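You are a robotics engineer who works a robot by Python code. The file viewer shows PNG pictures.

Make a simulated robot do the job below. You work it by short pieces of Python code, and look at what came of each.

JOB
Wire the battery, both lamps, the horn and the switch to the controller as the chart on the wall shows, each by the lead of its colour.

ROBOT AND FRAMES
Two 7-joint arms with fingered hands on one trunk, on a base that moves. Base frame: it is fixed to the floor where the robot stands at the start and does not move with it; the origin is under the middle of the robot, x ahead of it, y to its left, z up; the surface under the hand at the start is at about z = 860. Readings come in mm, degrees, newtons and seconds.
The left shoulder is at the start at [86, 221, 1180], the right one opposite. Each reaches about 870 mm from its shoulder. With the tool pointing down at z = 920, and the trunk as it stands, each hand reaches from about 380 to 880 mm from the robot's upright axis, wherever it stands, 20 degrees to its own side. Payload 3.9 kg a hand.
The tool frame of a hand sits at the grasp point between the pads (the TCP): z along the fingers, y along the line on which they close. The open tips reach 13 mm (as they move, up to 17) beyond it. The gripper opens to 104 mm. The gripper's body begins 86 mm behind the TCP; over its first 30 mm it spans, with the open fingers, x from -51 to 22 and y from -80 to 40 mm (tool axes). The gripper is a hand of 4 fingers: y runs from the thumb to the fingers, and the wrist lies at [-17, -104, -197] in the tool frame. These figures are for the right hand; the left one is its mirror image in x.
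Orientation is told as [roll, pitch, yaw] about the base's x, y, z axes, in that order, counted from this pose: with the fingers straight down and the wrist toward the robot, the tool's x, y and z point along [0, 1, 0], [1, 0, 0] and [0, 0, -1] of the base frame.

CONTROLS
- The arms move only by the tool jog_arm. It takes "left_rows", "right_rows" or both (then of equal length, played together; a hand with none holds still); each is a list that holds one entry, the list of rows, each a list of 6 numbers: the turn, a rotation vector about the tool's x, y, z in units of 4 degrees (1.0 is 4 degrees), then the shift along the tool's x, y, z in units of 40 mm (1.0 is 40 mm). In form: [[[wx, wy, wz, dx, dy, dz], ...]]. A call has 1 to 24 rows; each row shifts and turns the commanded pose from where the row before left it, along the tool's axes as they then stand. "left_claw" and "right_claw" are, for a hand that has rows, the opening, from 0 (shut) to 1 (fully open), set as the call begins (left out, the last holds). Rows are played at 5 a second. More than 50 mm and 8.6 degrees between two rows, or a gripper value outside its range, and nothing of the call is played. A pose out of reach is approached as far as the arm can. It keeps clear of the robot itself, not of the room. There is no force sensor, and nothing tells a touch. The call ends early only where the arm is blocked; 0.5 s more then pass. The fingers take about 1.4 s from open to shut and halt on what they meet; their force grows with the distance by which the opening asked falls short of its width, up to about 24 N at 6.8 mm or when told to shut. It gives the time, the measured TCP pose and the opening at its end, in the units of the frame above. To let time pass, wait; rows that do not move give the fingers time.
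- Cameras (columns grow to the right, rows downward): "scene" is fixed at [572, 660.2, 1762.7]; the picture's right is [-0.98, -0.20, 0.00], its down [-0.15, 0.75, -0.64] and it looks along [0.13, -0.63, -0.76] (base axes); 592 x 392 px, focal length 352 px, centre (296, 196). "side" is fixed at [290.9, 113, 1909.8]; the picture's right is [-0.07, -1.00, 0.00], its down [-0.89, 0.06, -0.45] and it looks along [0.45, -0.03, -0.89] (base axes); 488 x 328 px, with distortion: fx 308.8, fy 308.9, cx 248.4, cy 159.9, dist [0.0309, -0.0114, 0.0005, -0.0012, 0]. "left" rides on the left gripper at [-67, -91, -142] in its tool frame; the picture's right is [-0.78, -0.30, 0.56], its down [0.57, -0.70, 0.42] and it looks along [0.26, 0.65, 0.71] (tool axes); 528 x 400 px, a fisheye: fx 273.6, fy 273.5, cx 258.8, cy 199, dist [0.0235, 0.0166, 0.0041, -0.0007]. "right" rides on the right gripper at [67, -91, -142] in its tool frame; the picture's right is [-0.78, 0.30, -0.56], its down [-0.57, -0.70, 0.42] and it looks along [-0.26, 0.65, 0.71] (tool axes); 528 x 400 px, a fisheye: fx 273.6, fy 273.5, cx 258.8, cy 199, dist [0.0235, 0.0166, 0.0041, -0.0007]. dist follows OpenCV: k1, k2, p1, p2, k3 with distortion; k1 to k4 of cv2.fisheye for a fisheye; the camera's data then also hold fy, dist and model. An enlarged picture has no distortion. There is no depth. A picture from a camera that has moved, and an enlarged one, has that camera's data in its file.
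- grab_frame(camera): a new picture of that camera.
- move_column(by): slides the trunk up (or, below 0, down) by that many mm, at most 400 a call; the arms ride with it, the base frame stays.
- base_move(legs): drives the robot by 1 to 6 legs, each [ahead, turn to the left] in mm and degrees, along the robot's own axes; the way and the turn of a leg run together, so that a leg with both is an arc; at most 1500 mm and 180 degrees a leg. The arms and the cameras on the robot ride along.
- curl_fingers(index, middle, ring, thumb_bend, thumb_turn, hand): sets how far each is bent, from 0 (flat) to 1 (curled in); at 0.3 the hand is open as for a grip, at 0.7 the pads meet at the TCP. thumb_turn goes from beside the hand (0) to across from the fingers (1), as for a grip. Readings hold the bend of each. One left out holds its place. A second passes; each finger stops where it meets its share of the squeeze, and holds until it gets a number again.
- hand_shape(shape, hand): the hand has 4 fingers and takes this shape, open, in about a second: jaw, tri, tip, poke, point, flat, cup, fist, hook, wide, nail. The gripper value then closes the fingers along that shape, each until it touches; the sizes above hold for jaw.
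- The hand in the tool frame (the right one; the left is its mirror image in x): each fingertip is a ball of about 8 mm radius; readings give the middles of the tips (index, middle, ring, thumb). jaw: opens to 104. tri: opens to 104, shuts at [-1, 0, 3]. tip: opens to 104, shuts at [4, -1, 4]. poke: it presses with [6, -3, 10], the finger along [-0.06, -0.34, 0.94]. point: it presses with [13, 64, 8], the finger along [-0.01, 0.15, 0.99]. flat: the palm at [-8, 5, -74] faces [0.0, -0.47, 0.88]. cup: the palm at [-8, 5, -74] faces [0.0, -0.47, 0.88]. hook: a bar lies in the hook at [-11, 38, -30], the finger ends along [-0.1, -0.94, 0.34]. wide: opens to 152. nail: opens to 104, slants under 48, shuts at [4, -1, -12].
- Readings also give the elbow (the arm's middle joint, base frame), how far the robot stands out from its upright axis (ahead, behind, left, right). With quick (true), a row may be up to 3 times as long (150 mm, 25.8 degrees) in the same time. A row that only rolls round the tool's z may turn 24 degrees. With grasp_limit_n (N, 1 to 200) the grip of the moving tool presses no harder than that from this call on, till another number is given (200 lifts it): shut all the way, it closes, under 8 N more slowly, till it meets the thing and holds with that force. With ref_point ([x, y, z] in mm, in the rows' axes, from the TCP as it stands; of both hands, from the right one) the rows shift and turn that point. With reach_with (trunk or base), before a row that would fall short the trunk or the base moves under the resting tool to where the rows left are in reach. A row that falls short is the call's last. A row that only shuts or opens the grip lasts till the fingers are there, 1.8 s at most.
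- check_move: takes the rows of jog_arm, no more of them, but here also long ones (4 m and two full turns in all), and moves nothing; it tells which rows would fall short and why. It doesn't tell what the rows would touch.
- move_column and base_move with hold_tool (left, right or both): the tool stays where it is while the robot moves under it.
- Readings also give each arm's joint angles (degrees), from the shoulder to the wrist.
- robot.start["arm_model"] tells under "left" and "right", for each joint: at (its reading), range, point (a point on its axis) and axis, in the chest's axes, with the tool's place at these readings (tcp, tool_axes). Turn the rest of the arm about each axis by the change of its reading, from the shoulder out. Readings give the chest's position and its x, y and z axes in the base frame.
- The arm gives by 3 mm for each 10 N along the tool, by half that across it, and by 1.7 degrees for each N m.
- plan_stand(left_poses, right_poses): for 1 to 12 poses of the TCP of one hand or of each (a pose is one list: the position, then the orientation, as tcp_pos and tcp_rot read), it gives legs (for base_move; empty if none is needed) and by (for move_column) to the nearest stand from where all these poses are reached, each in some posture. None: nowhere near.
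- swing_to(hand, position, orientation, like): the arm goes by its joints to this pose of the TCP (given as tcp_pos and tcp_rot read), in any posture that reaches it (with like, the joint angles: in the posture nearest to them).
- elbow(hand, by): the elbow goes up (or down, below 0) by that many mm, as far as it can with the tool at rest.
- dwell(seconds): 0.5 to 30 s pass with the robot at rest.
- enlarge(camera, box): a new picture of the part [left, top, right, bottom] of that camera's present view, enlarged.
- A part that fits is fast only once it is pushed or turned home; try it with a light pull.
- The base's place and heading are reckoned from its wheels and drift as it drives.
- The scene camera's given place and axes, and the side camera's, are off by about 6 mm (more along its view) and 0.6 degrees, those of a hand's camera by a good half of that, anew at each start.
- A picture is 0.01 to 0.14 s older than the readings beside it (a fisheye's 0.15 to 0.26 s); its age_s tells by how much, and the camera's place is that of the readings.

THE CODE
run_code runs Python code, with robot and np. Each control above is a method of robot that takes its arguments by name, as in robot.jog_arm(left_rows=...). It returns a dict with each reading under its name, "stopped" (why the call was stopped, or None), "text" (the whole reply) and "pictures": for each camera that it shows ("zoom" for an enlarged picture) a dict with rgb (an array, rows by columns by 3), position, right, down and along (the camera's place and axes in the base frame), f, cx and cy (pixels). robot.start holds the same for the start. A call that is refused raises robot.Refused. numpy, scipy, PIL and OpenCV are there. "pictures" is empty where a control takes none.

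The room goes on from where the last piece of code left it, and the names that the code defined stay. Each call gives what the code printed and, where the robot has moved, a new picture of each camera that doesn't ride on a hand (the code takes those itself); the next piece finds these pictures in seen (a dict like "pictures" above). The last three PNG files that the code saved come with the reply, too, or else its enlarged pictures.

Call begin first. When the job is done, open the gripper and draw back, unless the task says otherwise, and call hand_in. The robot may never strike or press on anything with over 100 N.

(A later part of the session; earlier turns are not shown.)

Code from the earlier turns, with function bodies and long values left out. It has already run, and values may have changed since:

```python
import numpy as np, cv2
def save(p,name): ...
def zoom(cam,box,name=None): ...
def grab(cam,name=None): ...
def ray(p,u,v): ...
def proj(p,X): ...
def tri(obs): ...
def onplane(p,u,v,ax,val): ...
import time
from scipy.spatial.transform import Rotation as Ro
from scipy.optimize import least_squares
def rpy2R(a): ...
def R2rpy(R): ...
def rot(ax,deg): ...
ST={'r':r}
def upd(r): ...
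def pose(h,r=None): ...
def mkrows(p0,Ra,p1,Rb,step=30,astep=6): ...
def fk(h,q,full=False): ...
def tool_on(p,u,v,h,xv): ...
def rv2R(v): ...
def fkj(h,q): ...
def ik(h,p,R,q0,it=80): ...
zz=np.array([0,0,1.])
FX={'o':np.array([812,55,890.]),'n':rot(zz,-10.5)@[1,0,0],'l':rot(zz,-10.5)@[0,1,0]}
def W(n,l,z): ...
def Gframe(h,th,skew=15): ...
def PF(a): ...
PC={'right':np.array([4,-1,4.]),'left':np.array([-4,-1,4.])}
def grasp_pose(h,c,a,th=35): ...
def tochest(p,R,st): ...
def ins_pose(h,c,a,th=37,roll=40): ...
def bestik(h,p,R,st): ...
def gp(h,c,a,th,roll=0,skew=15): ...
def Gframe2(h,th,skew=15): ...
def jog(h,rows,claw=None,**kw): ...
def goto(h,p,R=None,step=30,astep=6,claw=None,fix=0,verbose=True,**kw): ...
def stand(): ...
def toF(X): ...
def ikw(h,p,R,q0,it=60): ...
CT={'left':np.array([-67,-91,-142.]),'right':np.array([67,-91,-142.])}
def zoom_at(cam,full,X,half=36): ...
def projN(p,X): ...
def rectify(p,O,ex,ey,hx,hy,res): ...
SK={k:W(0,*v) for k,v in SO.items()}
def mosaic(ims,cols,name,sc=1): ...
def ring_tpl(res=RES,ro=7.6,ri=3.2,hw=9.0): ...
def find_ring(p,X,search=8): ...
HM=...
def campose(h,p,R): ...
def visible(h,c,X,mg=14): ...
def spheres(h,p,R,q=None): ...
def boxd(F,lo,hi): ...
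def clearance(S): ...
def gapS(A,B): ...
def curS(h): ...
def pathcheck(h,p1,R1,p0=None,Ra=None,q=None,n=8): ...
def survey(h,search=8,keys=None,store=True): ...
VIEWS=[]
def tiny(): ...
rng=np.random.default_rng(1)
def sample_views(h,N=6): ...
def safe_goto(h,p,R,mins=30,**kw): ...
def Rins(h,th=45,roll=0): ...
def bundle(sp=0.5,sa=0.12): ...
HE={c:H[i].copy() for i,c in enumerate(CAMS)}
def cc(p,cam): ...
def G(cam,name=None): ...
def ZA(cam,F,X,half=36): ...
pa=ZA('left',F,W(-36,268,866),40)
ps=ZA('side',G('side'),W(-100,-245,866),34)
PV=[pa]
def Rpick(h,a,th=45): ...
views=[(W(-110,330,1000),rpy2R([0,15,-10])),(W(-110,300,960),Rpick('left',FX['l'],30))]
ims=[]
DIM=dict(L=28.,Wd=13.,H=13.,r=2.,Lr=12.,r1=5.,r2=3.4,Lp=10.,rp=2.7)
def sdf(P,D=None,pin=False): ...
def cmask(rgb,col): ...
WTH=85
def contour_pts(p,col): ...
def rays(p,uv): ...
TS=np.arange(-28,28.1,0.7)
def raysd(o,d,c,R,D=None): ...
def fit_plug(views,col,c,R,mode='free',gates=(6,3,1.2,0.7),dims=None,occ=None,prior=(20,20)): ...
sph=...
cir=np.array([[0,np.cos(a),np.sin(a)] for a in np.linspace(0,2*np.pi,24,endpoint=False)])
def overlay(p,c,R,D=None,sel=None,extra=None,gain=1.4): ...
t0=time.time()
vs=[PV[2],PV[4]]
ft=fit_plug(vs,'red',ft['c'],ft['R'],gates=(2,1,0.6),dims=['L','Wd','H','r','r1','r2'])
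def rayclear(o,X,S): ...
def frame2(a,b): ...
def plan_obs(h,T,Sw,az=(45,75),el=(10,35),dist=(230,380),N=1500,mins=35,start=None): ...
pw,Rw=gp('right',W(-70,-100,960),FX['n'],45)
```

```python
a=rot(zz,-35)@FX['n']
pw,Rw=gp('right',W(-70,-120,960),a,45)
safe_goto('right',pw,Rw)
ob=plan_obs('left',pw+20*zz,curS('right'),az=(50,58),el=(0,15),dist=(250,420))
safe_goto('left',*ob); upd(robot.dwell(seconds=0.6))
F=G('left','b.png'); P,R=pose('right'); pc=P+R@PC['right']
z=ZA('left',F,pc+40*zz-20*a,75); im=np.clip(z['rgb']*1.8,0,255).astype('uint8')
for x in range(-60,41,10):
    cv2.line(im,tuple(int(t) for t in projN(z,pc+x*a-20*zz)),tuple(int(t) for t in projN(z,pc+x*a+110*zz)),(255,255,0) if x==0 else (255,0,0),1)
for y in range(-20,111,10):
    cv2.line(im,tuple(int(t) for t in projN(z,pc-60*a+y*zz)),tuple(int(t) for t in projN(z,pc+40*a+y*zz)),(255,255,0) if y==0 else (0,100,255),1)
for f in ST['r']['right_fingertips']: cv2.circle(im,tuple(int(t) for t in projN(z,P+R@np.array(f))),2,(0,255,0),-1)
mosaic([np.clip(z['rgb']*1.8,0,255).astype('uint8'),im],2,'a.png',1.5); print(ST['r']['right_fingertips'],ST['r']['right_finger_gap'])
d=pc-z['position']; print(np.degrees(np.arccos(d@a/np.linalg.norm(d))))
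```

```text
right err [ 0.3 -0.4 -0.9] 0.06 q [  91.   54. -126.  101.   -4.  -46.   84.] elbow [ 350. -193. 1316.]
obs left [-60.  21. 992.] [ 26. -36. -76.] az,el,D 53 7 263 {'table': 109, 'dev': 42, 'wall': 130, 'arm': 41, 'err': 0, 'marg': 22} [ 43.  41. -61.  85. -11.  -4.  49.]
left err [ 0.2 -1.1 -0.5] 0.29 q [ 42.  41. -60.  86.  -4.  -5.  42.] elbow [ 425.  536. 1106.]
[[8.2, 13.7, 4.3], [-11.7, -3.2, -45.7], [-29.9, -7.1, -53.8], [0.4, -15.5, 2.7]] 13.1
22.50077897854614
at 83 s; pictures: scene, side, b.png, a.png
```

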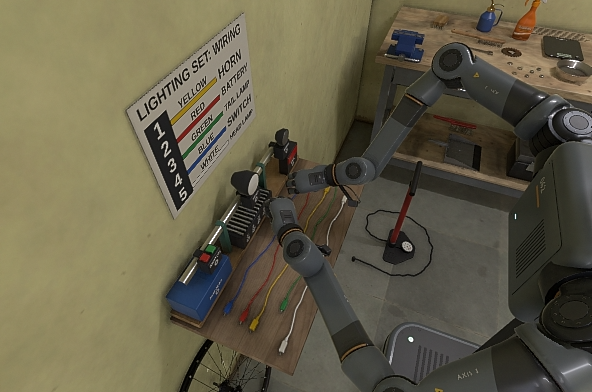

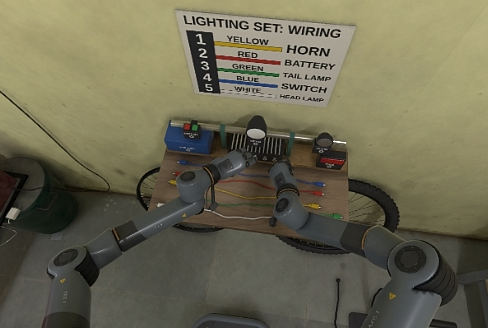

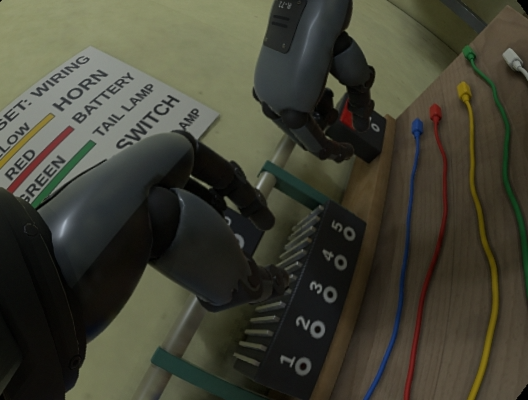

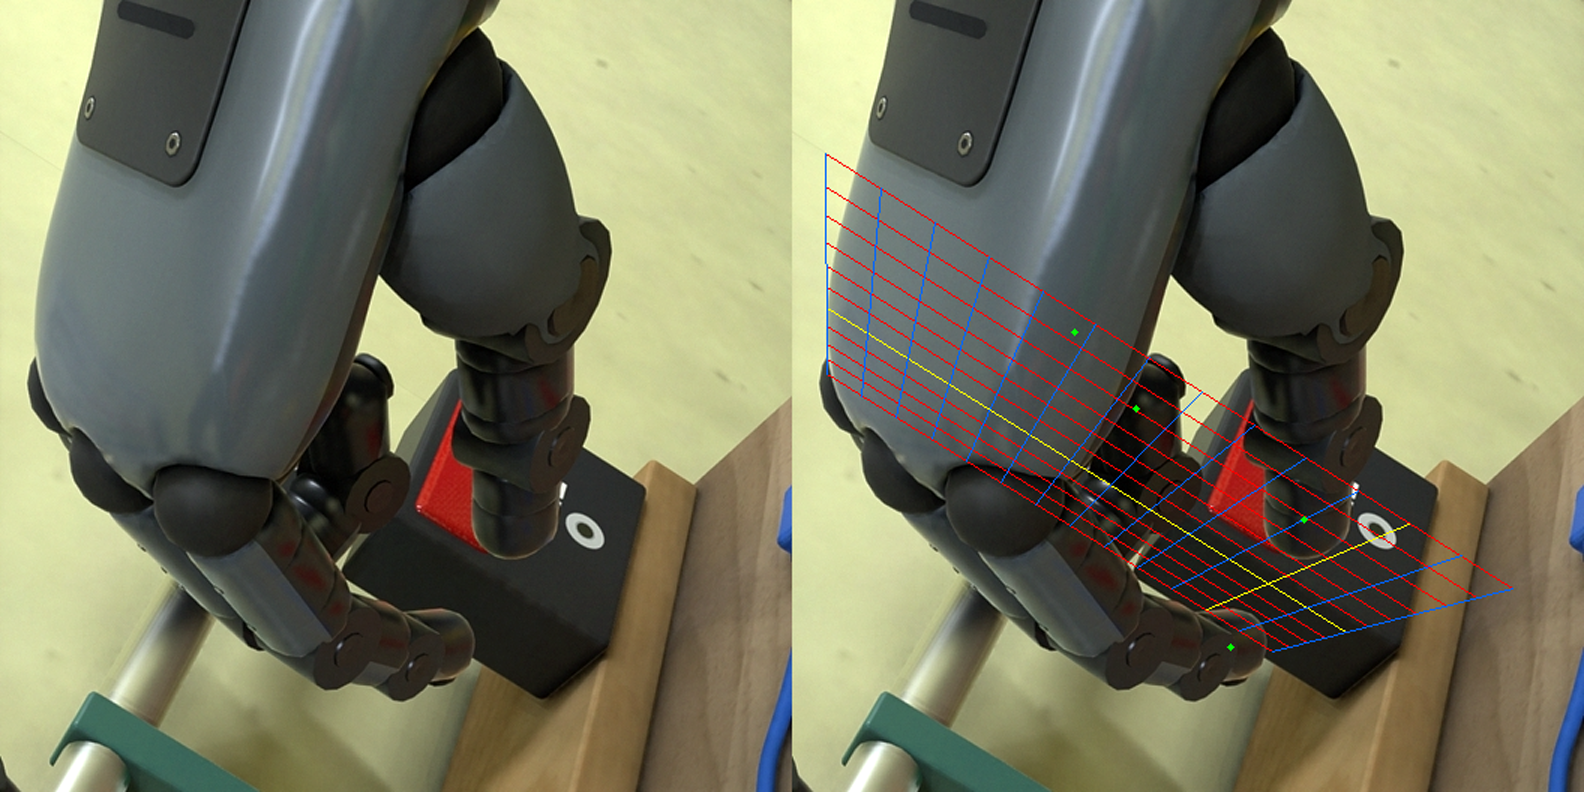

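```python
a=rot(zz,33)@FX['n']
pw,Rw=gp('right',W(-75,-130,960),a,45)
safe_goto('right',pw,Rw); upd(robot.dwell(seconds=0.6))
F=G('left','b.png'); P,R=pose('right'); pc=P+R@PC['right']
z=ZA('left',F,pc+40*zz-10*a,70); im=np.clip(z['rgb']*1.8,0,255).astype('uint8')
for x in range(-60,41,10):
    cv2.line(im,tuple(int(t) for t in projN(z,pc+x*a-20*zz)),tuple(int(t) for t in projN(z,pc+x*a+110*zz)),(255,255,0) if x==0 else (255,0,0),1)
for y in range(-20,111,10):
    cv2.line(im,tuple(int(t) for t in projN(z,pc-60*a+y*zz)),tuple(int(t) for t in projN(z,pc+40*a+y*zz)),(255,255,0) if y==0 else (0,100,255),1)
for f in ST['r']['right_fingertips']: cv2.circle(im,tuple(int(t) for t in projN(z,P+R@np.array(f))),2,(0,255,0),-1)
mosaic([np.clip(z['rgb']*1.8,0,255).astype('uint8'),im],2,'a.png',1.5); print(ST['r']['right_fingertips'],ST['r']['right_finger_gap'])
d=pc-z['position']; print(np.degrees(np.arccos(d@a/np.linalg.norm(d))))
```

```text
right err [-1.4 -1.7  0.9] 0.4 q [ 41.  48. -45.  61. -48.  58.  41.] elbow [ 278. -214. 1133.]
[[8.2, 13.7, 4.3], [-11.7, -3.2, -45.7], [-29.9, -7.1, -53.8], [0.4, -15.5, 2.7]] 13.1
89.10005324463009
at 87 s; pictures: scene, side, b.png, a.png
```

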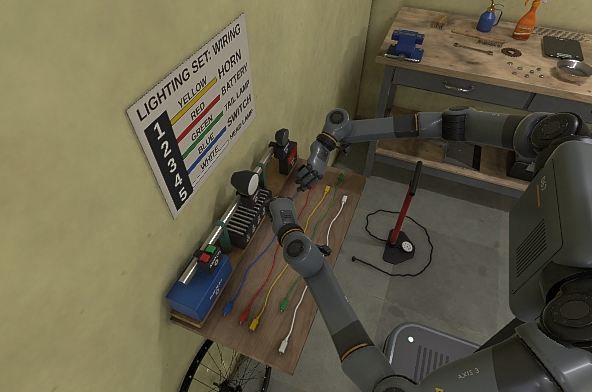

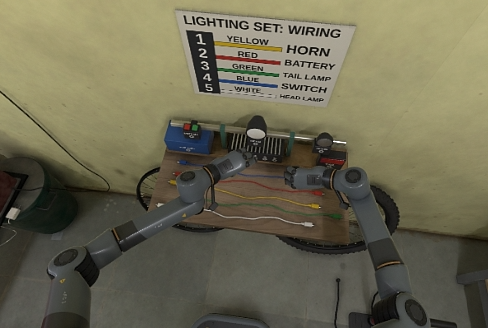

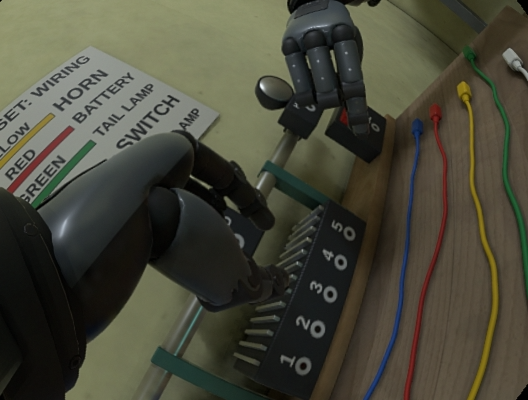

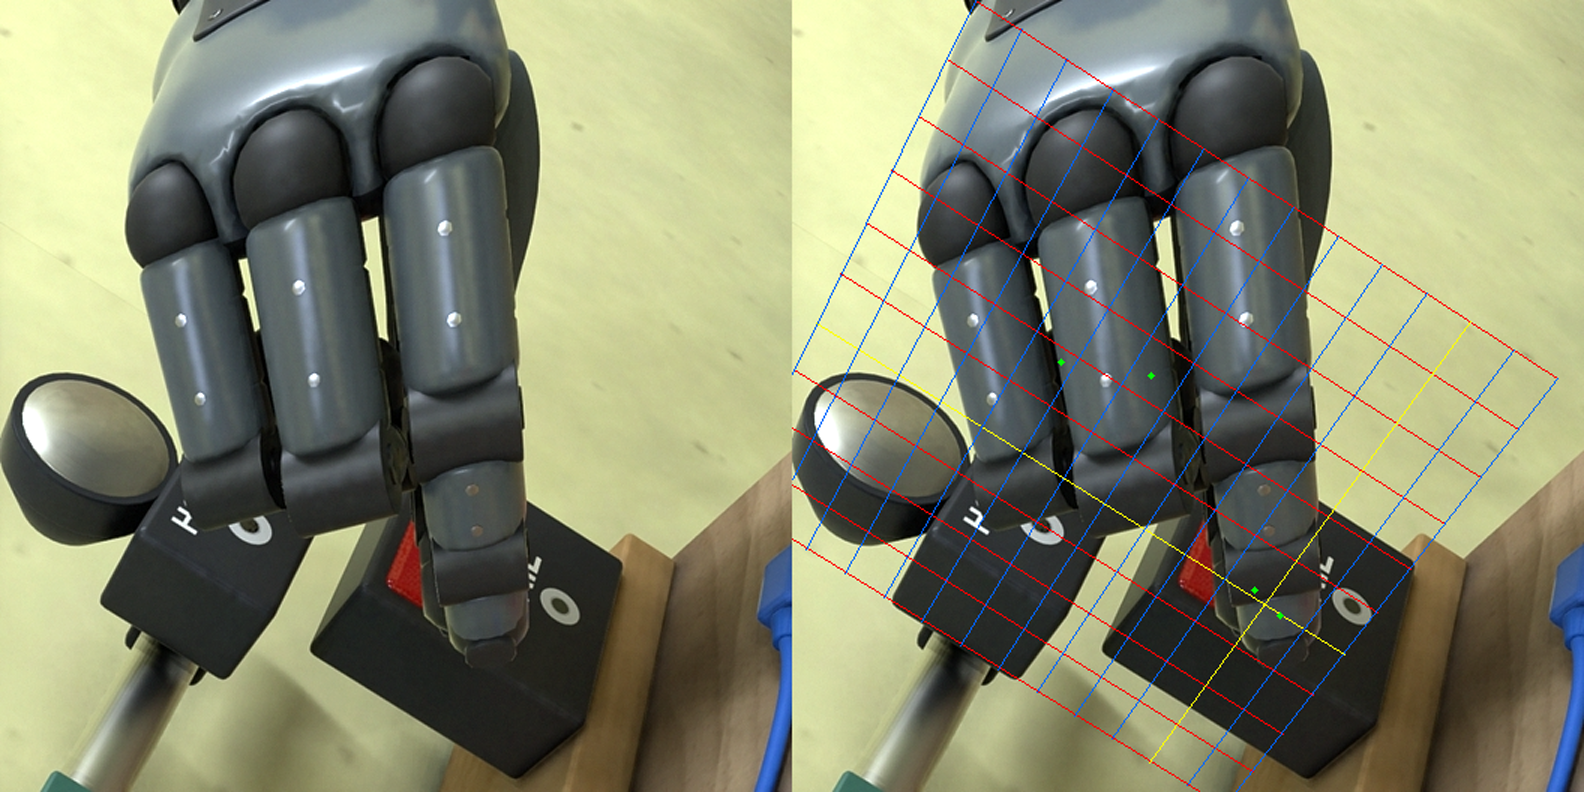

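```python
ims=[]
Fs=[cc(VIEWS[i]['F'],VIEWS[i]['cam']) for i in range(16)]
def disc(F,X0,rad,thr=None):
    # rectify a full fisheye picture on the plane through X0
    xs=np.arange(-rad,rad+.01,0.5); Gd=X0+xs[None,:,None]*(-FX['l'])+xs[:,None,None]*(-zz)
    A=np.column_stack([F['right'],F['down'],F['along']]); c=((Gd-F['position'])@A).reshape(1,-1,3)
    K=np.array([[F['f'],0,F['cx']],[0,F['fy'],F['cy']],[0,0,1.]])
    uv=cv2.fisheye.projectPoints(c,np.zeros(3),np.zeros(3),K,np.array(F['dist'],float))[0].reshape(len(xs),len(xs),2).astype('float32')
    return cv2.remap(F['rgb'].astype('uint8'),uv[...,0],uv[...,1],cv2.INTER_CUBIC)
for name,l,z,(i,j) in [('head',0,1058,(2,3)),('horn',-220,1050,(2,8)),('tail',-270,935,(2,8))]:
    for n in (0,-3,-6,-9,-12):
        A=disc(Fs[i],W(n,l,z),45); B=disc(Fs[j],W(n,l,z),45)
        ims.append(np.clip(np.dstack([A[...,0]*1.6,B[...,0]*1.6,B[...,0]*1.6]),0,255).astype('uint8'))
mosaic(ims,5,'a.png',1.6)
```

```text
at 87 s; pictures: a.png
```

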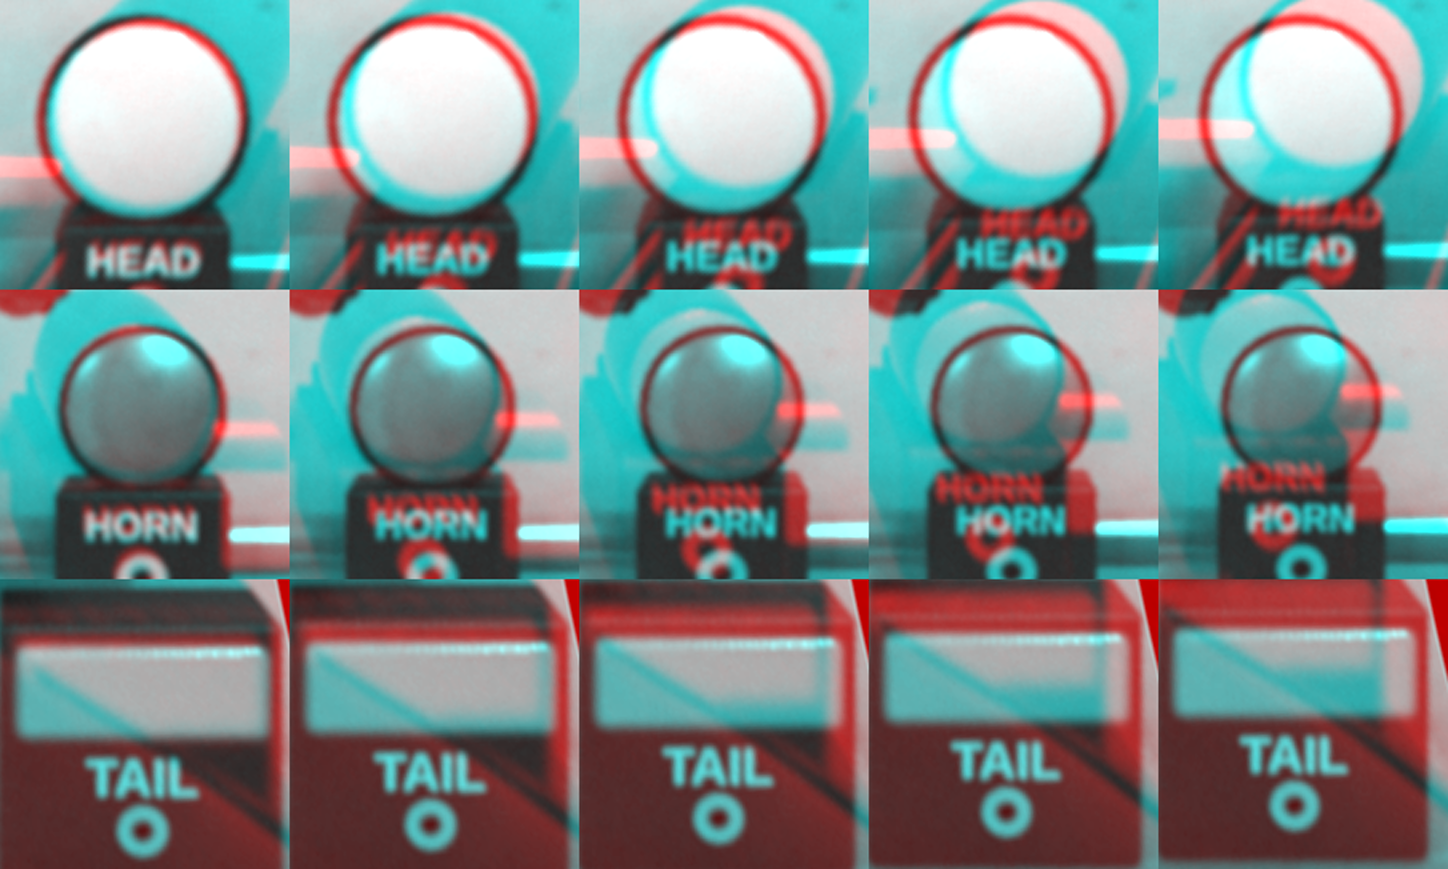

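```python
TH=50.
PARK={'left':(W(-170,330,1090),rot(zz,20)@Rins('left',40)),'right':(W(-170,-330,1090),rot(zz,-20)@Rins('right',40))}
def resect(pics,keys=None,search=2.5,verbose=False):
    ob=[]
    for p in pics:
        H_,W_=p['rgb'].shape[:2]
        for k in (keys or SK):
            if (SK[k]-p['position'])@p['along']<30: continue
            uv=projN(p,SK[k]+np.array([[0,0,0],9*zz,-9*zz,9*FX['l'],-9*FX['l']]))
            if uv.min()<0 or uv[:,0].max()>W_ or uv[:,1].max()>H_: continue
            Y,s,_=find_ring(p,SK[k],search)
            if s>0.9: d=Y-p['position']; ob.append((k,d/np.linalg.norm(d)))
    C=pics[0]['position']
    if not ob: return pics,[]
    def f(x):
        R=rv2R(np.radians(x[3:])); return np.concatenate([np.cross(SK[k]-C-x[:3],R@d)/0.1 for k,d in ob]+[x[:3]/0.6,x[3:]/0.12])
    x=least_squares(f,np.zeros(6)).x; R=rv2R(np.radians(x[3:])); out=[]
    for p in pics:
        q=dict(p); q['position']=p['position']+x[:3]
        for k in ('right','down','along'): q[k]=R@p[k]
        out.append(q)
    if verbose: print('resect',[k for k,_ in ob],x.round(2))
    return out,[k for k,_ in ob]
def look(cam,Xp,half=40,rings=(),verbose=True):
    F=G(cam); pics=[ZA(cam,F,Xp,half)]
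    for k in rings:
        if cam not in HM or visible(cam,F,SK[k]): pics.append(ZA(cam,F,SK[k],40))
    pics,ks=resect(pics,verbose=verbose); pics[0]['full']=F
    return pics[0]
def desc(ft):
    a=ft['R'][:,0]; aF=np.array([a@FX['n'],a@FX['l'],a[2]])
    return 'c %s yaw %.1f pitch %.1f roll %.1f rms %.2f n %s'%(toF(ft['c']).round(1),np.degrees(np.arctan2(aF[1],aF[0])),np.degrees(np.arcsin(aF[2])),np.degrees(np.arcsin(ft['R'][2,1])),ft['rms'],ft['n'])
safe_goto('left',*PARK['left'])
safe_goto('right',*gp('right',W(-90,-200,980),FX['n'],45))
z1=look('side',W(-61,-246,866),34); 
safe_goto('right',*gp('right',W(-110,-240,970),rot(zz,-45)@FX['n'],TH))
r=safe_goto('right',*gp('right',W(-70,-246,930),-FX['l'],TH),mins=20,claw=0.24); upd(robot.dwell(seconds=0.6))
z2=look('right',W(-61,-246,866),40,rings=['tail','horn'])
ft=fit_plug([z2],'blue',W(-61,-246,866),PF(-FX['l']),mode='table',gates=(12,6,3,1.2,0.7)); print(desc(ft))
mosaic([z2['full']['rgb'],overlay(z2,ft['c'],ft['R'],sel=ft['sel'][0]),overlay(z1,ft['c'],ft['R'])],3,'a.png')
```

```text
left err [-2.3  1.5  0.3] 0.41 q [ 53. 107. -76. 126.  14.  -9.  35.] elbow [ 285.  698. 1344.]
right err [-0.3  0.4  0.4] 0.39 q [ 28.  66. -43.  88. -59.  20.  73.] elbow [ 193. -273. 1169.]
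resect ['5', 'tail'] [ 0.04 -0.02 -0.06  0.   -0.01 -0.  ]
right err [ 2.  -0.6 -0.9] 0.56 q [  79.   72. -118.  110.  -12.  -55.   77.] elbow [ 275. -259. 1303.]
right err [-2.5  0.3  1.1] 0.07 q [  75.   41. -107.   81.   28.  -88.   79.] elbow [ 375. -158. 1228.]
resect ['tail'] [-0.26 -0.18  0.19 -0.04 -0.   -0.05]
c [ -56.6 -245.4  866. ] yaw -91.2 pitch 0.0 roll 0.0 rms 0.35 n [151]
at 97 s; pictures: scene, side, a.png
```

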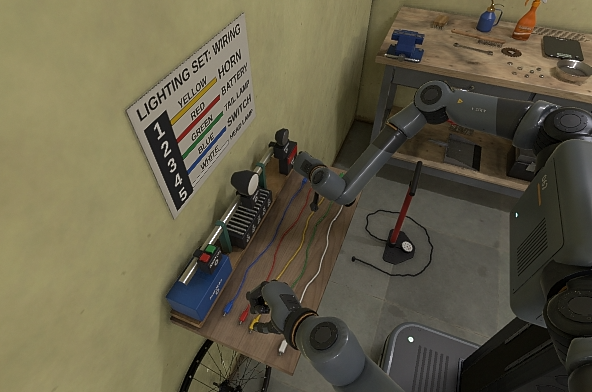

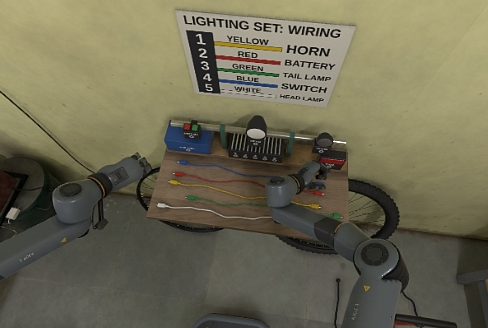

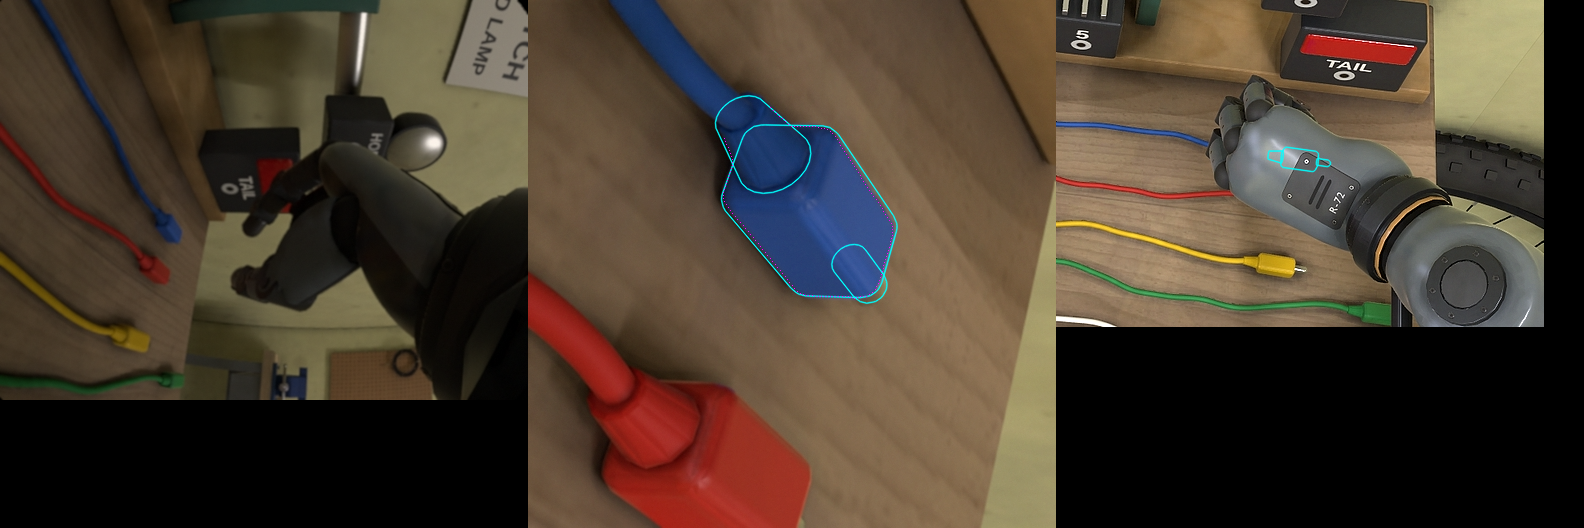

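```python
from scipy.ndimage import map_coordinates
_contour0=contour_pts
def contour_pts(p,col):
    uv,nr=_contour0(p,col)
    if len(uv)==0: return uv,nr
    im=cv2.GaussianBlur(p['rgb'].astype('float32'),(0,0),0.7); ts=np.arange(-5,5.01,0.5)
    P=uv[:,None,:]+ts[None,:,None]*nr[:,None,:]
    S=np.stack([map_coordinates(im[...,c],[P[...,1],P[...,0]],order=1,mode='nearest') for c in range(3)],-1)
    ci=S[:,:3].mean(1); co=S[:,-3:].mean(1); d=ci-co
    if col!='white': d=d-d.mean(1,keepdims=True)*0.8
    t=((S-co[:,None])*d[:,None]).sum(-1)/(((ci-co)*d).sum(-1)[:,None]+1e-6)
    off=np.clip(t,0,1).sum(1)*0.5-5.25
    ok=(np.abs(off)<3.5)&(np.linalg.norm(ci-co,axis=1)>12)
    return (uv+off[:,None]*nr)[ok],nr[ok]
vs=[PV[2],PV[4]]
ft=fit_plug(vs,'red',W(-84,273.8,865.5),PF(FX['l']),gates=(2,1,0.6),dims=['L','Wd','H','r','r1','r2']); print(desc(ft),{k:round(float(v),2) for k,v in ft['D'].items()})
vs=[resect([PV[i]],verbose=True)[0][0] for i in (0,1,3)]
ft=fit_plug(vs,'blue',W(-35,268,865.5),PF(FX['l']),gates=(4,2,1,0.6),dims=['L','Wd','H','r','r1','r2']); print(desc(ft),{k:round(float(v),2) for k,v in ft['D'].items()})
ims=[overlay(p,ft['c'],ft['R'],ft['D'],s) for p,s in zip(vs,ft['sel'])]
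ps2=resect([ps],verbose=True)[0][0]
ft=fit_plug([z2,ps2],'blue',W(-57,-246,866),PF(-FX['l']),gates=(4,2,1,0.7)); print(desc(ft))
mosaic(ims+[overlay(z2,ft['c'],ft['R'],sel=ft['sel'][0]),overlay(ps2,ft['c'],ft['R'])],3,'a.png')
```

```text
c [-84.2 273.7 865.5] yaw 89.8 pitch 1.5 roll -1.0 rms 0.09 n [137, 171] {'L': 26.64, 'Wd': 12.66, 'H': 12.92, 'r': 2.63, 'Lr': 10.0, 'r1': 4.44, 'r2': 2.87, 'Lp': 10.0, 'rp': 2.5}
resect ['bat'] [-0.2  -0.16 -0.26 -0.01  0.07 -0.04]
c [-35.1 268.8 865.9] yaw 87.9 pitch 0.5 roll 0.8 rms 0.12 n [102, 133, 152] {'L': 26.99, 'Wd': 12.67, 'H': 12.77, 'r': 2.87, 'Lr': 10.0, 'r1': 4.4, 'r2': 2.84, 'Lp': 10.0, 'rp': 2.5}
resect ['tail'] [ 0.01  0.    0.    0.   -0.01  0.  ]
c [ -55.6 -247.6  864.7] yaw -92.5 pitch -0.0 roll -0.8 rms 0.46 n [150, 30]
at 97 s; pictures: a.png
```

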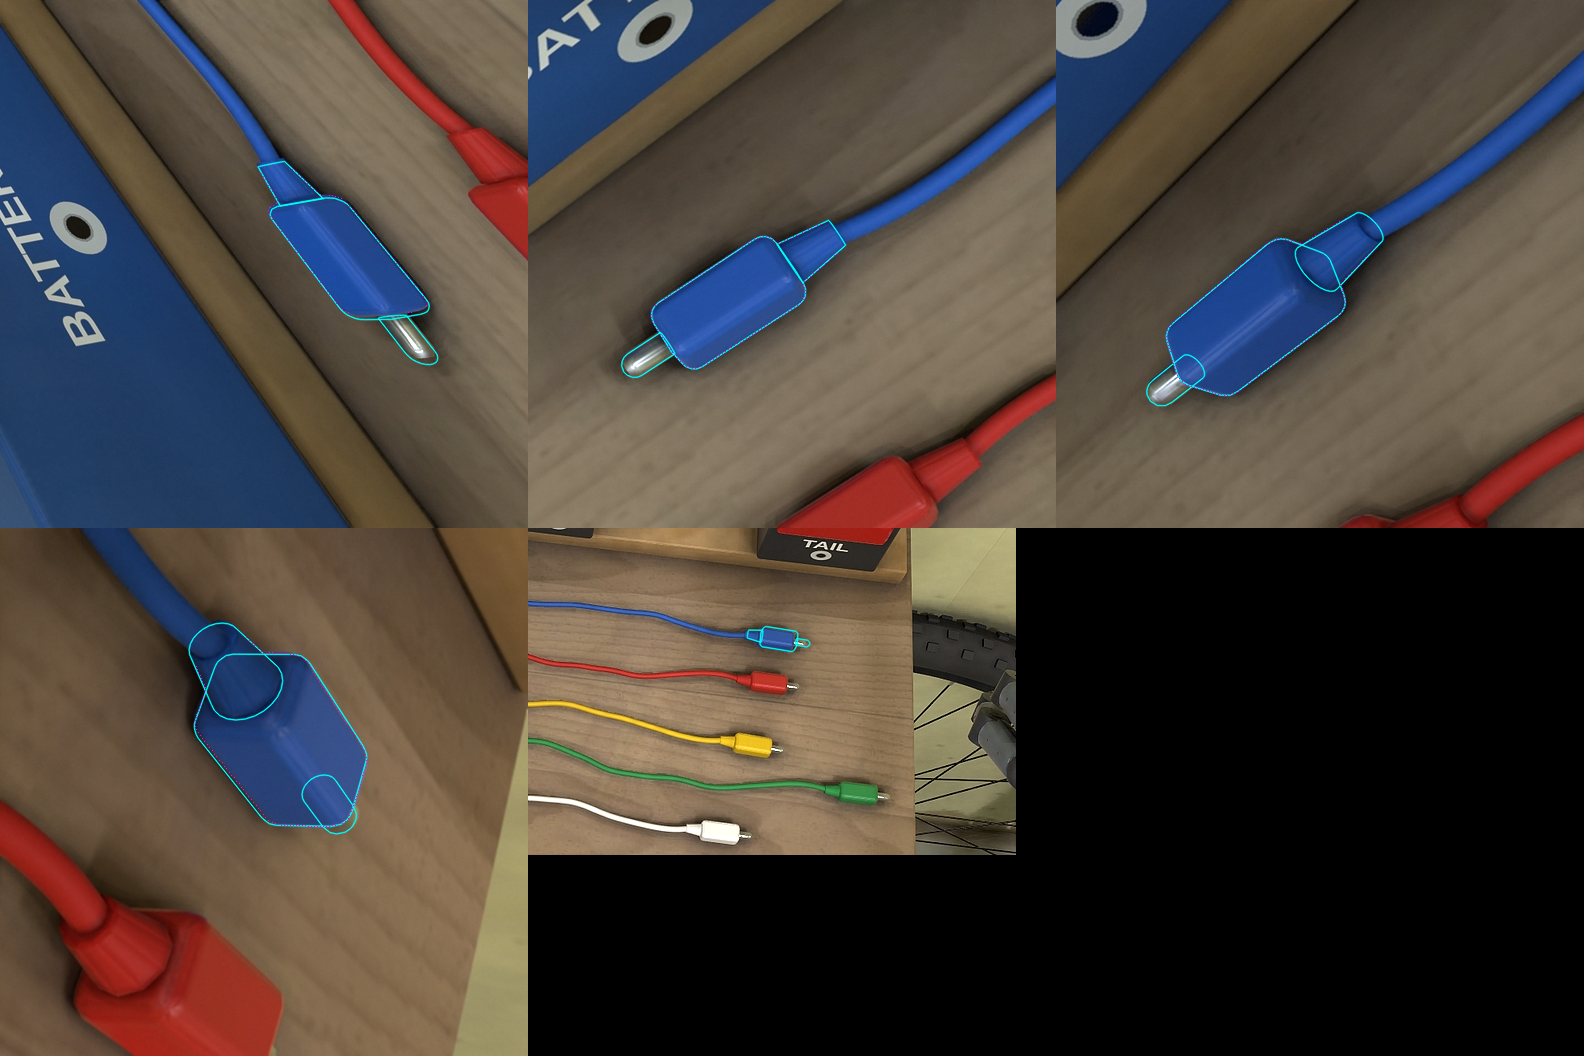

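```python
DIM.update(L=26.8,Wd=12.5,H=12.5,r=2.7,Lr=10.,r1=4.4,r2=2.85,Lp=9.2,rp=2.4)
PC={'right':np.array([4.3,-0.9,3.5]),'left':np.array([-4.3,-0.9,3.5])}
def Gframe2(h,th,skew=None):
    s=1 if h=='right' else -1
    gy=np.array([s*7.8,29.2,1.2]); gy/=np.linalg.norm(gy)
    gz=zz-gy*gy[2]; gz/=np.linalg.norm(gz); gx=s*np.cross(gy,gz)
    t=np.radians(th); a=-np.cos(t)*gx+np.sin(t)*gz; up=-np.sin(t)*gx-np.cos(t)*gz
    return np.column_stack([a,np.cross(up,a),up])
def nudge(h,dp=(0,0,0),dR=None,about=None,step=10,astep=4,claw=None,pad=0,**kw):
    p,R=pose(h); dR=np.eye(3) if dR is None else dR; about=p if about is None else about
    p1=about+dR@(p-about)+np.array(dp,float)
    return jog(h,mkrows(p,R,p1,dR@R,step,astep)+[[0.]*6]*pad,claw,**kw)
def tipsW(h):
    p,R=pose(h); f=np.array(ST['r'][h+'_fingertips']); return toF(p+f[[0,3]]@R.T)
ft=fit_plug([z2],'blue',W(-56,-246,866),PF(-FX['l']),mode='table',gates=(3,1.2,0.7)); print(desc(ft))
a=ft['R'][:,0]; cpl=ft['c']; BACK=3.0
pg,Rg=gp('right',cpl-BACK*a+zz*2.7,a,TH)
r=goto('right',pg+zz*25,Rg,step=15,fix=1,claw=0.22); print(tipsW('right'),r['right_finger_gap'])
r=goto('right',pg+zz*4,Rg,step=6,fix=1); print(tipsW('right'),r['right_fingertips'])
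upd(robot.dwell(seconds=0.5))
z3=look('right',cpl,45,rings=['tail']); P,R=pose('right')
z4=look('scene',cpl,32)
mosaic([z3['full']['rgb'],overlay(z3,ft['c'],ft['R'],extra=[P+R@np.array(f) for f in r['right_fingertips']]),overlay(z4,ft['c'],ft['R'])],3,'a.png')
```

```text
c [ -56.7 -245.4  866. ] yaw -92.4 pitch 0.0 roll 0.0 rms 0.04 n [154]
right err [ 0.7 -1.3  0.4] 0.34 q [  72.   34. -110.   69.   28.  -84.   81.] elbow [ 380. -134. 1203.]
[[ -36.35 -244.6   894.91]
 [ -74.85 -241.88  892.93]] 21.8
right err [-2.1 -0.7 -0.6] 0.53 q [  70.   32. -110.   66.   27.  -82.   82.] elbow [ 379. -127. 1189.]
[[ -39.24 -244.34  872.77]
 [ -77.77 -241.88  871.08]] [[8.6, 17.9, 3.9], [-11.7, -3.2, -45.7], [-29.9, -7.1, -53.8], [0.6, -19.9, 2.9]]
resect ['5', 'horn', 'tail'] [ 0.04 -0.1   0.04  0.01 -0.01 -0.01]
at 101 s; pictures: scene, side, a.png
```

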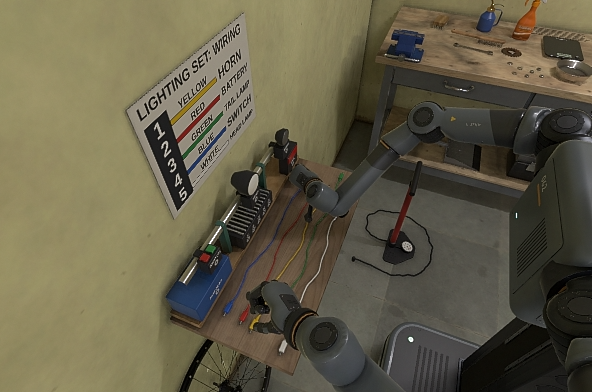

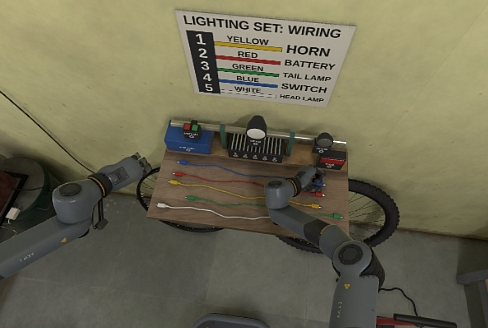

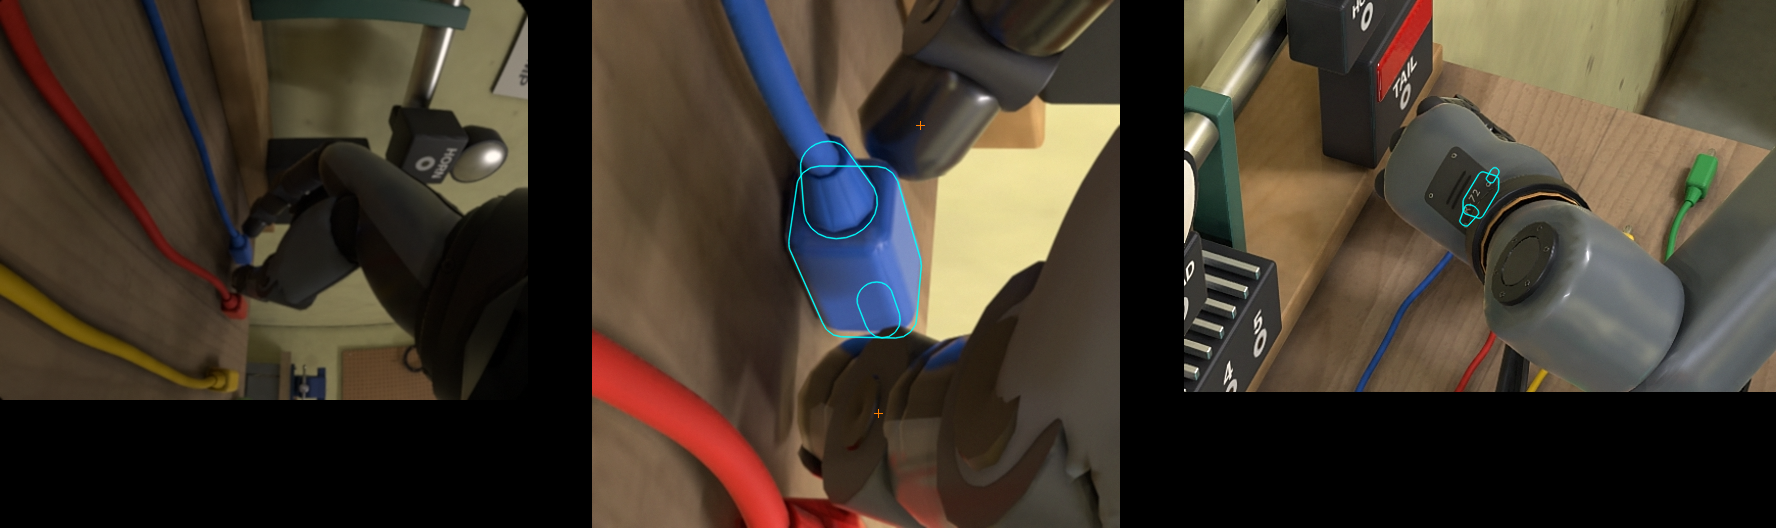

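```python
MOUNT={}
for h in ('left','right'):
    ts=[];Rs=[]
    for v in VIEWS:
        if v['cam']!=h: continue
        P,R=pose(h,v['r']); F=v['F']; A=np.column_stack([F['right'],F['down'],F['along']])
        ts.append(R.T@(F['position']-P)); Rs.append(R.T@A)
    Rm=Ro.from_matrix(np.array(Rs)); m=Rm.mean()
    print(h,np.mean(ts,0),np.std(ts,0),np.degrees((m.inv()*Rm).as_rotvec()).std(0)); print(m.as_matrix().T.round(4).tolist())
    MOUNT[h]=(np.mean(ts,0),m.as_matrix())
for i in range(3):
    r=upd(robot.dwell(seconds=0.5)); F=grab('right'); print(r['right_tcp_pos'],r['right_tcp_rot'],F['position'],r['right_joint angles'],r['chest position'])
```

```text
left [ -67.15  -90.91 -142.51] [0.36 0.86 0.55] [0.09 0.08 0.07]
[[-0.776, -0.2956, 0.5572], [0.5723, -0.7014, 0.4249], [0.2652, 0.6486, 0.7134]]
right [  66.26  -91.74 -142.37] [0.82 1.14 0.43] [0.07 0.06 0.09]
[[-0.7753, 0.2972, -0.5573], [-0.5735, -0.7008, 0.4241], [-0.2646, 0.6485, 0.7138]]
[709.1, -161.4, 877.6] [-48.4, -12.5, -21.2] [672.2  13.5 900.4] [70.1, 31.9, -109.8, 66.4, 27.4, -82.2, 82.1] [83.4, 226.0, 1264.9]
[709.1, -161.3, 877.6] [-48.4, -12.5, -21.2] [672.2  13.6 900.4] [70.1, 31.9, -109.8, 66.4, 27.4, -82.2, 82.1] [83.4, 226.0, 1264.9]
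[709.0, -161.3, 877.6] [-48.4, -12.5, -21.2] [672.1  13.6 900.4] [70.0, 31.9, -109.8, 66.4, 27.4, -82.2, 82.1] [83.3, 226.0, 1264.9]
at 102 s; pictures: scene, side
```

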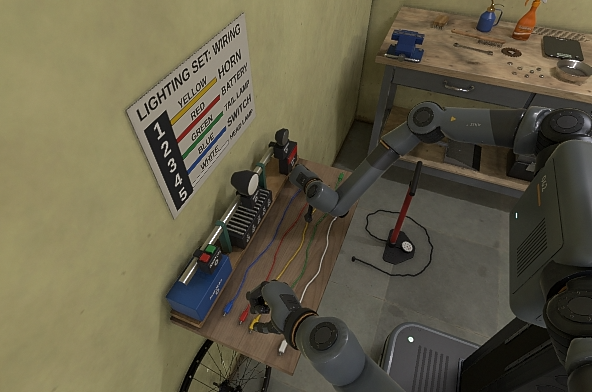

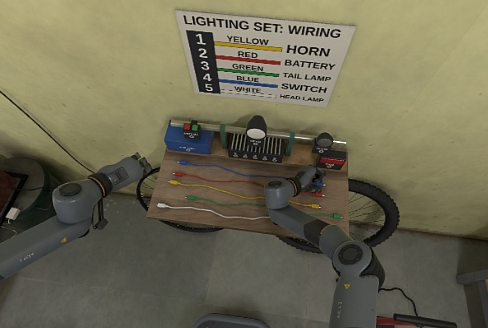

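```python
Am=np.array([[-0.7757,0.2964,-0.5572],[-0.5729,-0.7011,0.4245],[-0.2649,0.6485,0.7136]]).T
Ml=np.diag([-1,1,1.])@Am@np.diag([-1,1,1.])
def orth(A): U,_,Vt=np.linalg.svd(A); return U@Vt
MOUNT={'right':(np.array([66.8,-91.2,-142.4]),orth(Am)),'left':(np.array([-66.8,-91.2,-142.4]),orth(Ml))}
def mountc(h):
    t,A=MOUNT[h]; return t+A@HE[h][:3],A@rv2R(np.radians(HE[h][3:]))
def tool_from_cam(h,p):
    t,A=mountc(h); Aw=np.column_stack([p['right'],p['down'],p['along']]); R=Aw@A.T; return p['position']-R@t,R
def occ_for(h,P,R,mg=2.0):
    f=np.array(ST['r'][h+'_fingertips']); s=1 if h=='right' else -1
    i,t=f[0],f[3]
    S=[np.r_[i,9],np.r_[i+[s*1,8,-11],11],np.r_[i+[s*2,13,-22],11],np.r_[i+[s*2.5,17,-33],11],np.r_[t,9],np.r_[t+[s*1,-9,-12],12],np.r_[t+[s*2,-14,-24],12],np.r_[t+[s*4,-20,-42],14]]
    S=np.array(S); S=np.c_[P+S[:,:3]@R.T,S[:,3]]; pcw=P+R@PC[h]
    def occ(p,uv,nr):
        d=rays(p,uv); keep=np.ones(len(uv),bool); D=np.linalg.norm(pcw-p['position'])
        for s_ in S:
            v=s_[:3]-p['position']
            if np.linalg.norm(v)>D+4: continue
            keep&=np.linalg.norm(np.cross(d,v),axis=1)>s_[3]+mg-2
        return keep
    return occ
def inhand(h,P,R,ft):
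    Gm=R@Gframe2(h,TH); f=np.array(ST['r'][h+'_fingertips']); pc=P+R@PC[h]
    off=Gm.T@(ft['c']-pc); a=Gm.T@ft['R'][:,0]; l=Gm.T@ft['R'][:,1]
    return 'in hand (fwd,left,up) %s yaw %.1f pitch %.1f roll %.1f'%(off.round(1),np.degrees(np.arctan2(a[1],a[0])),np.degrees(np.arcsin(a[2])),np.degrees(np.arcsin(l[2])))
P,R=tool_from_cam('right',z3); print(P-pose('right')[0])
f2=fit_plug([z3],'blue',ft['c'],ft['R'],gates=(2,1,0.5),occ=occ_for('right',P,R),prior=(5,3)); print(desc(f2),inhand('right',P,R,f2))
mosaic([overlay(z3,f2['c'],f2['R'],sel=f2['sel'][0],extra=[P+R@np.array(f) for f in r['right_fingertips']])],1,'a.png',1.5)
```

```text
[ 0.68 -1.53 -0.83]
c [ -52.6 -252.6  864.3] yaw -95.2 pitch 2.0 roll -0.2 rms 0.21 n [106] in hand (fwd,left,up) [ 7.8  5.3 -6.8] yaw -2.9 pitch 2.3 roll 0.1
at 102 s; pictures: a.png
```

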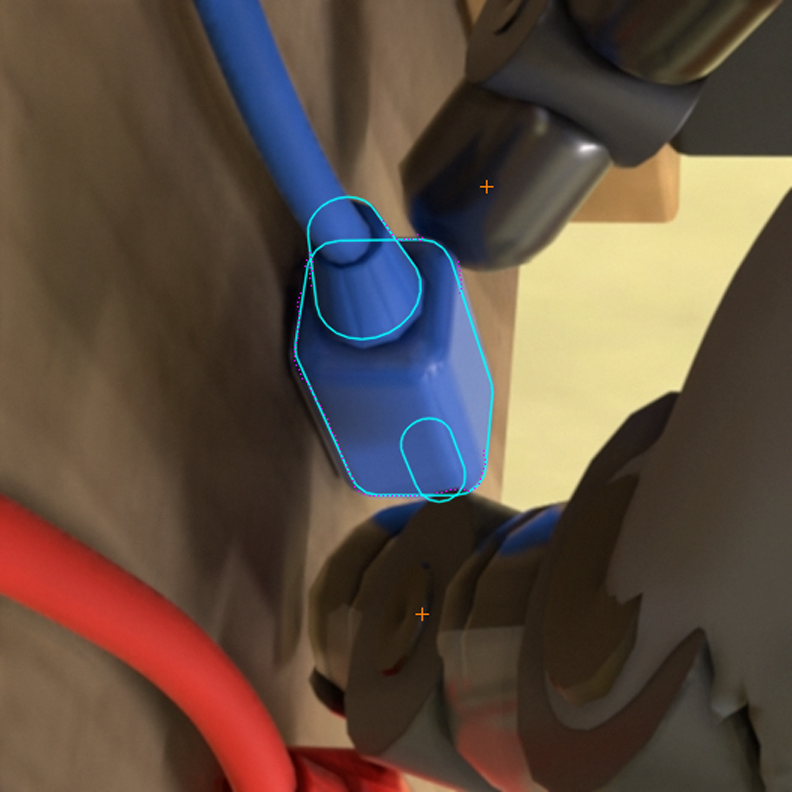

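```python
def shift_fit(p,col,c,R,occ=None,gates=(3,1.5,0.7),rotw=0.5):
    # plug pose from one view: depth along the view is held
    uv,nr=contour_pts(p,col); keep=occ(p,uv,nr) if occ else np.ones(len(uv),bool); uv=uv[keep]; d=rays(p,uv); o=p['position']
    v=(c-o)/np.linalg.norm(c-o); e1=np.cross(v,zz); e1/=np.linalg.norm(e1); e2=np.cross(v,e1); x=np.zeros(6)
    un=lambda x:(c+x[0]*e1+x[1]*e2,R@rv2R(np.radians(x[2:5])))
    for g in gates:
        s,P=raysd(o,d,*un(x)); k=(np.abs(s)<g)&(P[:,0]>-DIM['L']/2-DIM['Lr']+1.5)
        f=lambda x:np.r_[raysd(o,d[k],*un(x))[0]-x[5],x[2:5]*rotw,x[5]*2]
        so=least_squares(f,x,loss='soft_l1',f_scale=0.15,max_nfev=20,jac=lambda x:(lambda f0:np.column_stack([(f(x+0.02*e)-f0)/0.02 for e in np.eye(6)]))(f(x))); x=so.x
    cn,Rn=un(x); return dict(c=cn,R=Rn,rms=float(np.sqrt(np.mean(so.fun[:-4]**2))),n=[int(k.sum())],sel=[uv[k]])
def offs(h,P,R,c): return (R@Gframe2(h,TH)).T@(c-P-R@PC[h])
f2=shift_fit(z3,'blue',ft['c'],ft['R'],occ_for('right',P,R)); print(desc(f2),inhand('right',P,R,f2))
o=offs('right',P,R,f2['c']); d=(R@Gframe2('right',TH))@(o-np.array([BACK,0,-2.7])); print(d)
r=nudge('right',d,step=2,pad=2); print(tipsW('right'),r['right_fingertips'])
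z3=look('right',cpl,45); P,R=tool_from_cam('right',z3)
f3=shift_fit(z3,'blue',ft['c'],ft['R'],occ_for('right',P,R)); print(desc(f3),inhand('right',P,R,f3))
mosaic([overlay(z3,f3['c'],f3['R'],sel=f3['sel'][0],extra=[P+R@np.array(f) for f in r['right_fingertips']])],1,'a.png',1.5)
```

```text
c [ -55.8 -245.   865.9] yaw -93.3 pitch 1.0 roll -0.1 rms 0.20 n [106] in hand (fwd,left,up) [ 0.4  1.8 -5.2] yaw -1.0 pitch 1.4 roll 0.2
[ 2.31  2.18 -2.52]
[[ -36.66 -242.43  871.13]
 [ -76.11 -241.08  870.81]] [[8.6, 17.9, 3.9], [-11.7, -3.2, -45.7], [-29.9, -7.1, -53.8], [-1.3, -20.3, 2.9]]
c [ -55.4 -244.7  865.4] yaw -92.4 pitch 0.6 roll 0.1 rms 0.31 n [103] in hand (fwd,left,up) [ 3.2  1.1 -3.9] yaw -0.0 pitch 1.0 roll 0.4
at 104 s; pictures: scene, side, a.png
```

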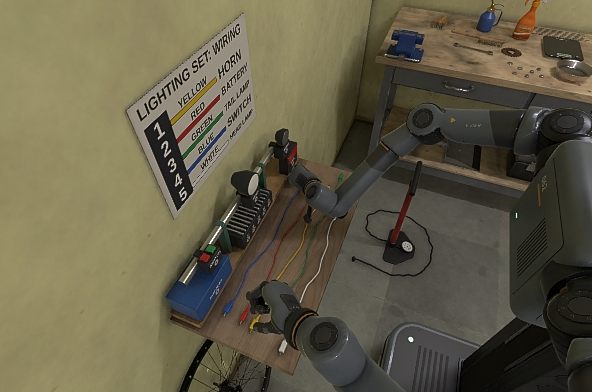

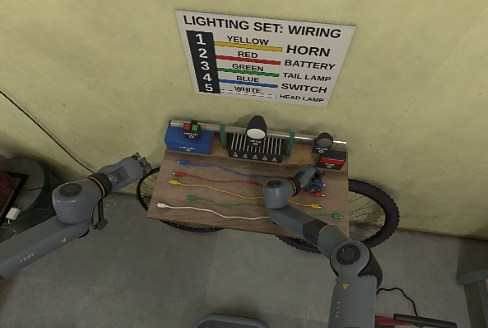

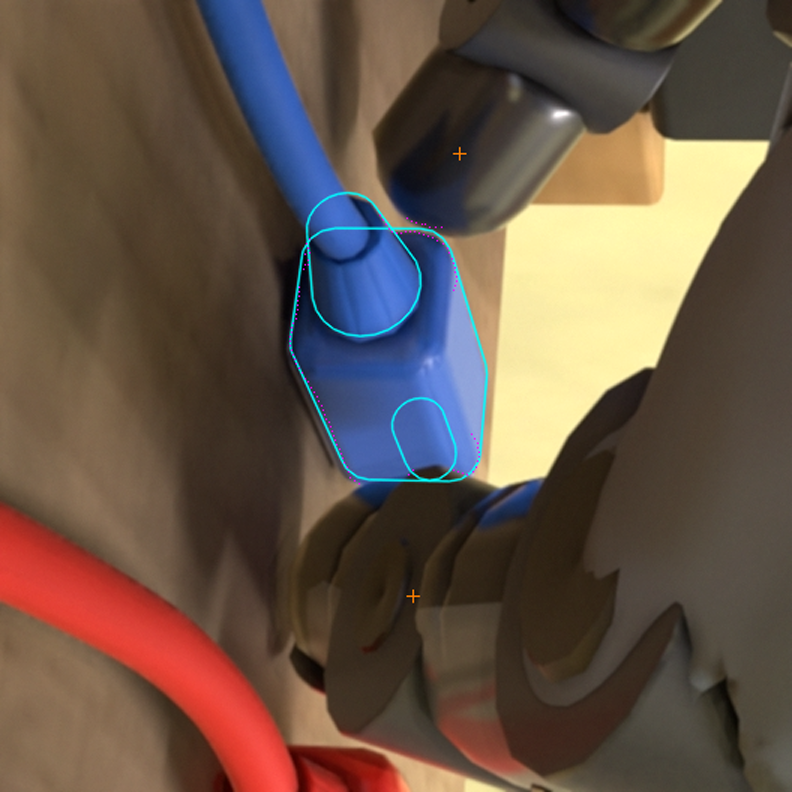

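```python
def grip(h,claw,limit=None,n=1):
    kw={} if limit is None else {'grasp_limit_n':limit}
    r=jog(h,[[0.]*6]*n,claw,**kw); f=r[h+'_fingertips']; print('grip gap',r[h+'_finger_gap'],f[0],f[3],r[h+'_bend']); return r
def own(h,col,c,R_,half=45,gates=(4,2,0.7),rotw=0.15):
    z=look(h,c,half,verbose=False); P,R=tool_from_cam(h,z)
    f=shift_fit(z,col,c,R_,occ_for(h,P,R),gates=gates,rotw=rotw); print(desc(f),inhand(h,P,R,f))
    f['P'],f['Rt'],f['z']=P,R,z
    f['im']=overlay(z,f['c'],f['R'],sel=f['sel'][0],extra=[P+R@np.array(t) for t in np.array(ST['r'][h+'_fingertips'])[[0,3]]])
    return f
r=grip('right',0.0,6,n=6)
f4=own('right','blue',f3['c'],f3['R'])
mosaic([f4['im']],1,'a.png',1.5)
```

```text
grip gap 7.5 [7.5, 10.2, 4.6] [-1.5, -13.3, 2.1] [0.68, 0.99, 1.0, 0.66, 1.0]
c [ -52.9 -243.4  863.8] yaw -73.7 pitch -8.6 roll -0.8 rms 0.19 n [84] in hand (fwd,left,up) [ 2.4  2.3 -4. ] yaw 18.6 pitch -8.3 roll -0.6
at 106 s; pictures: scene, side, a.png
```

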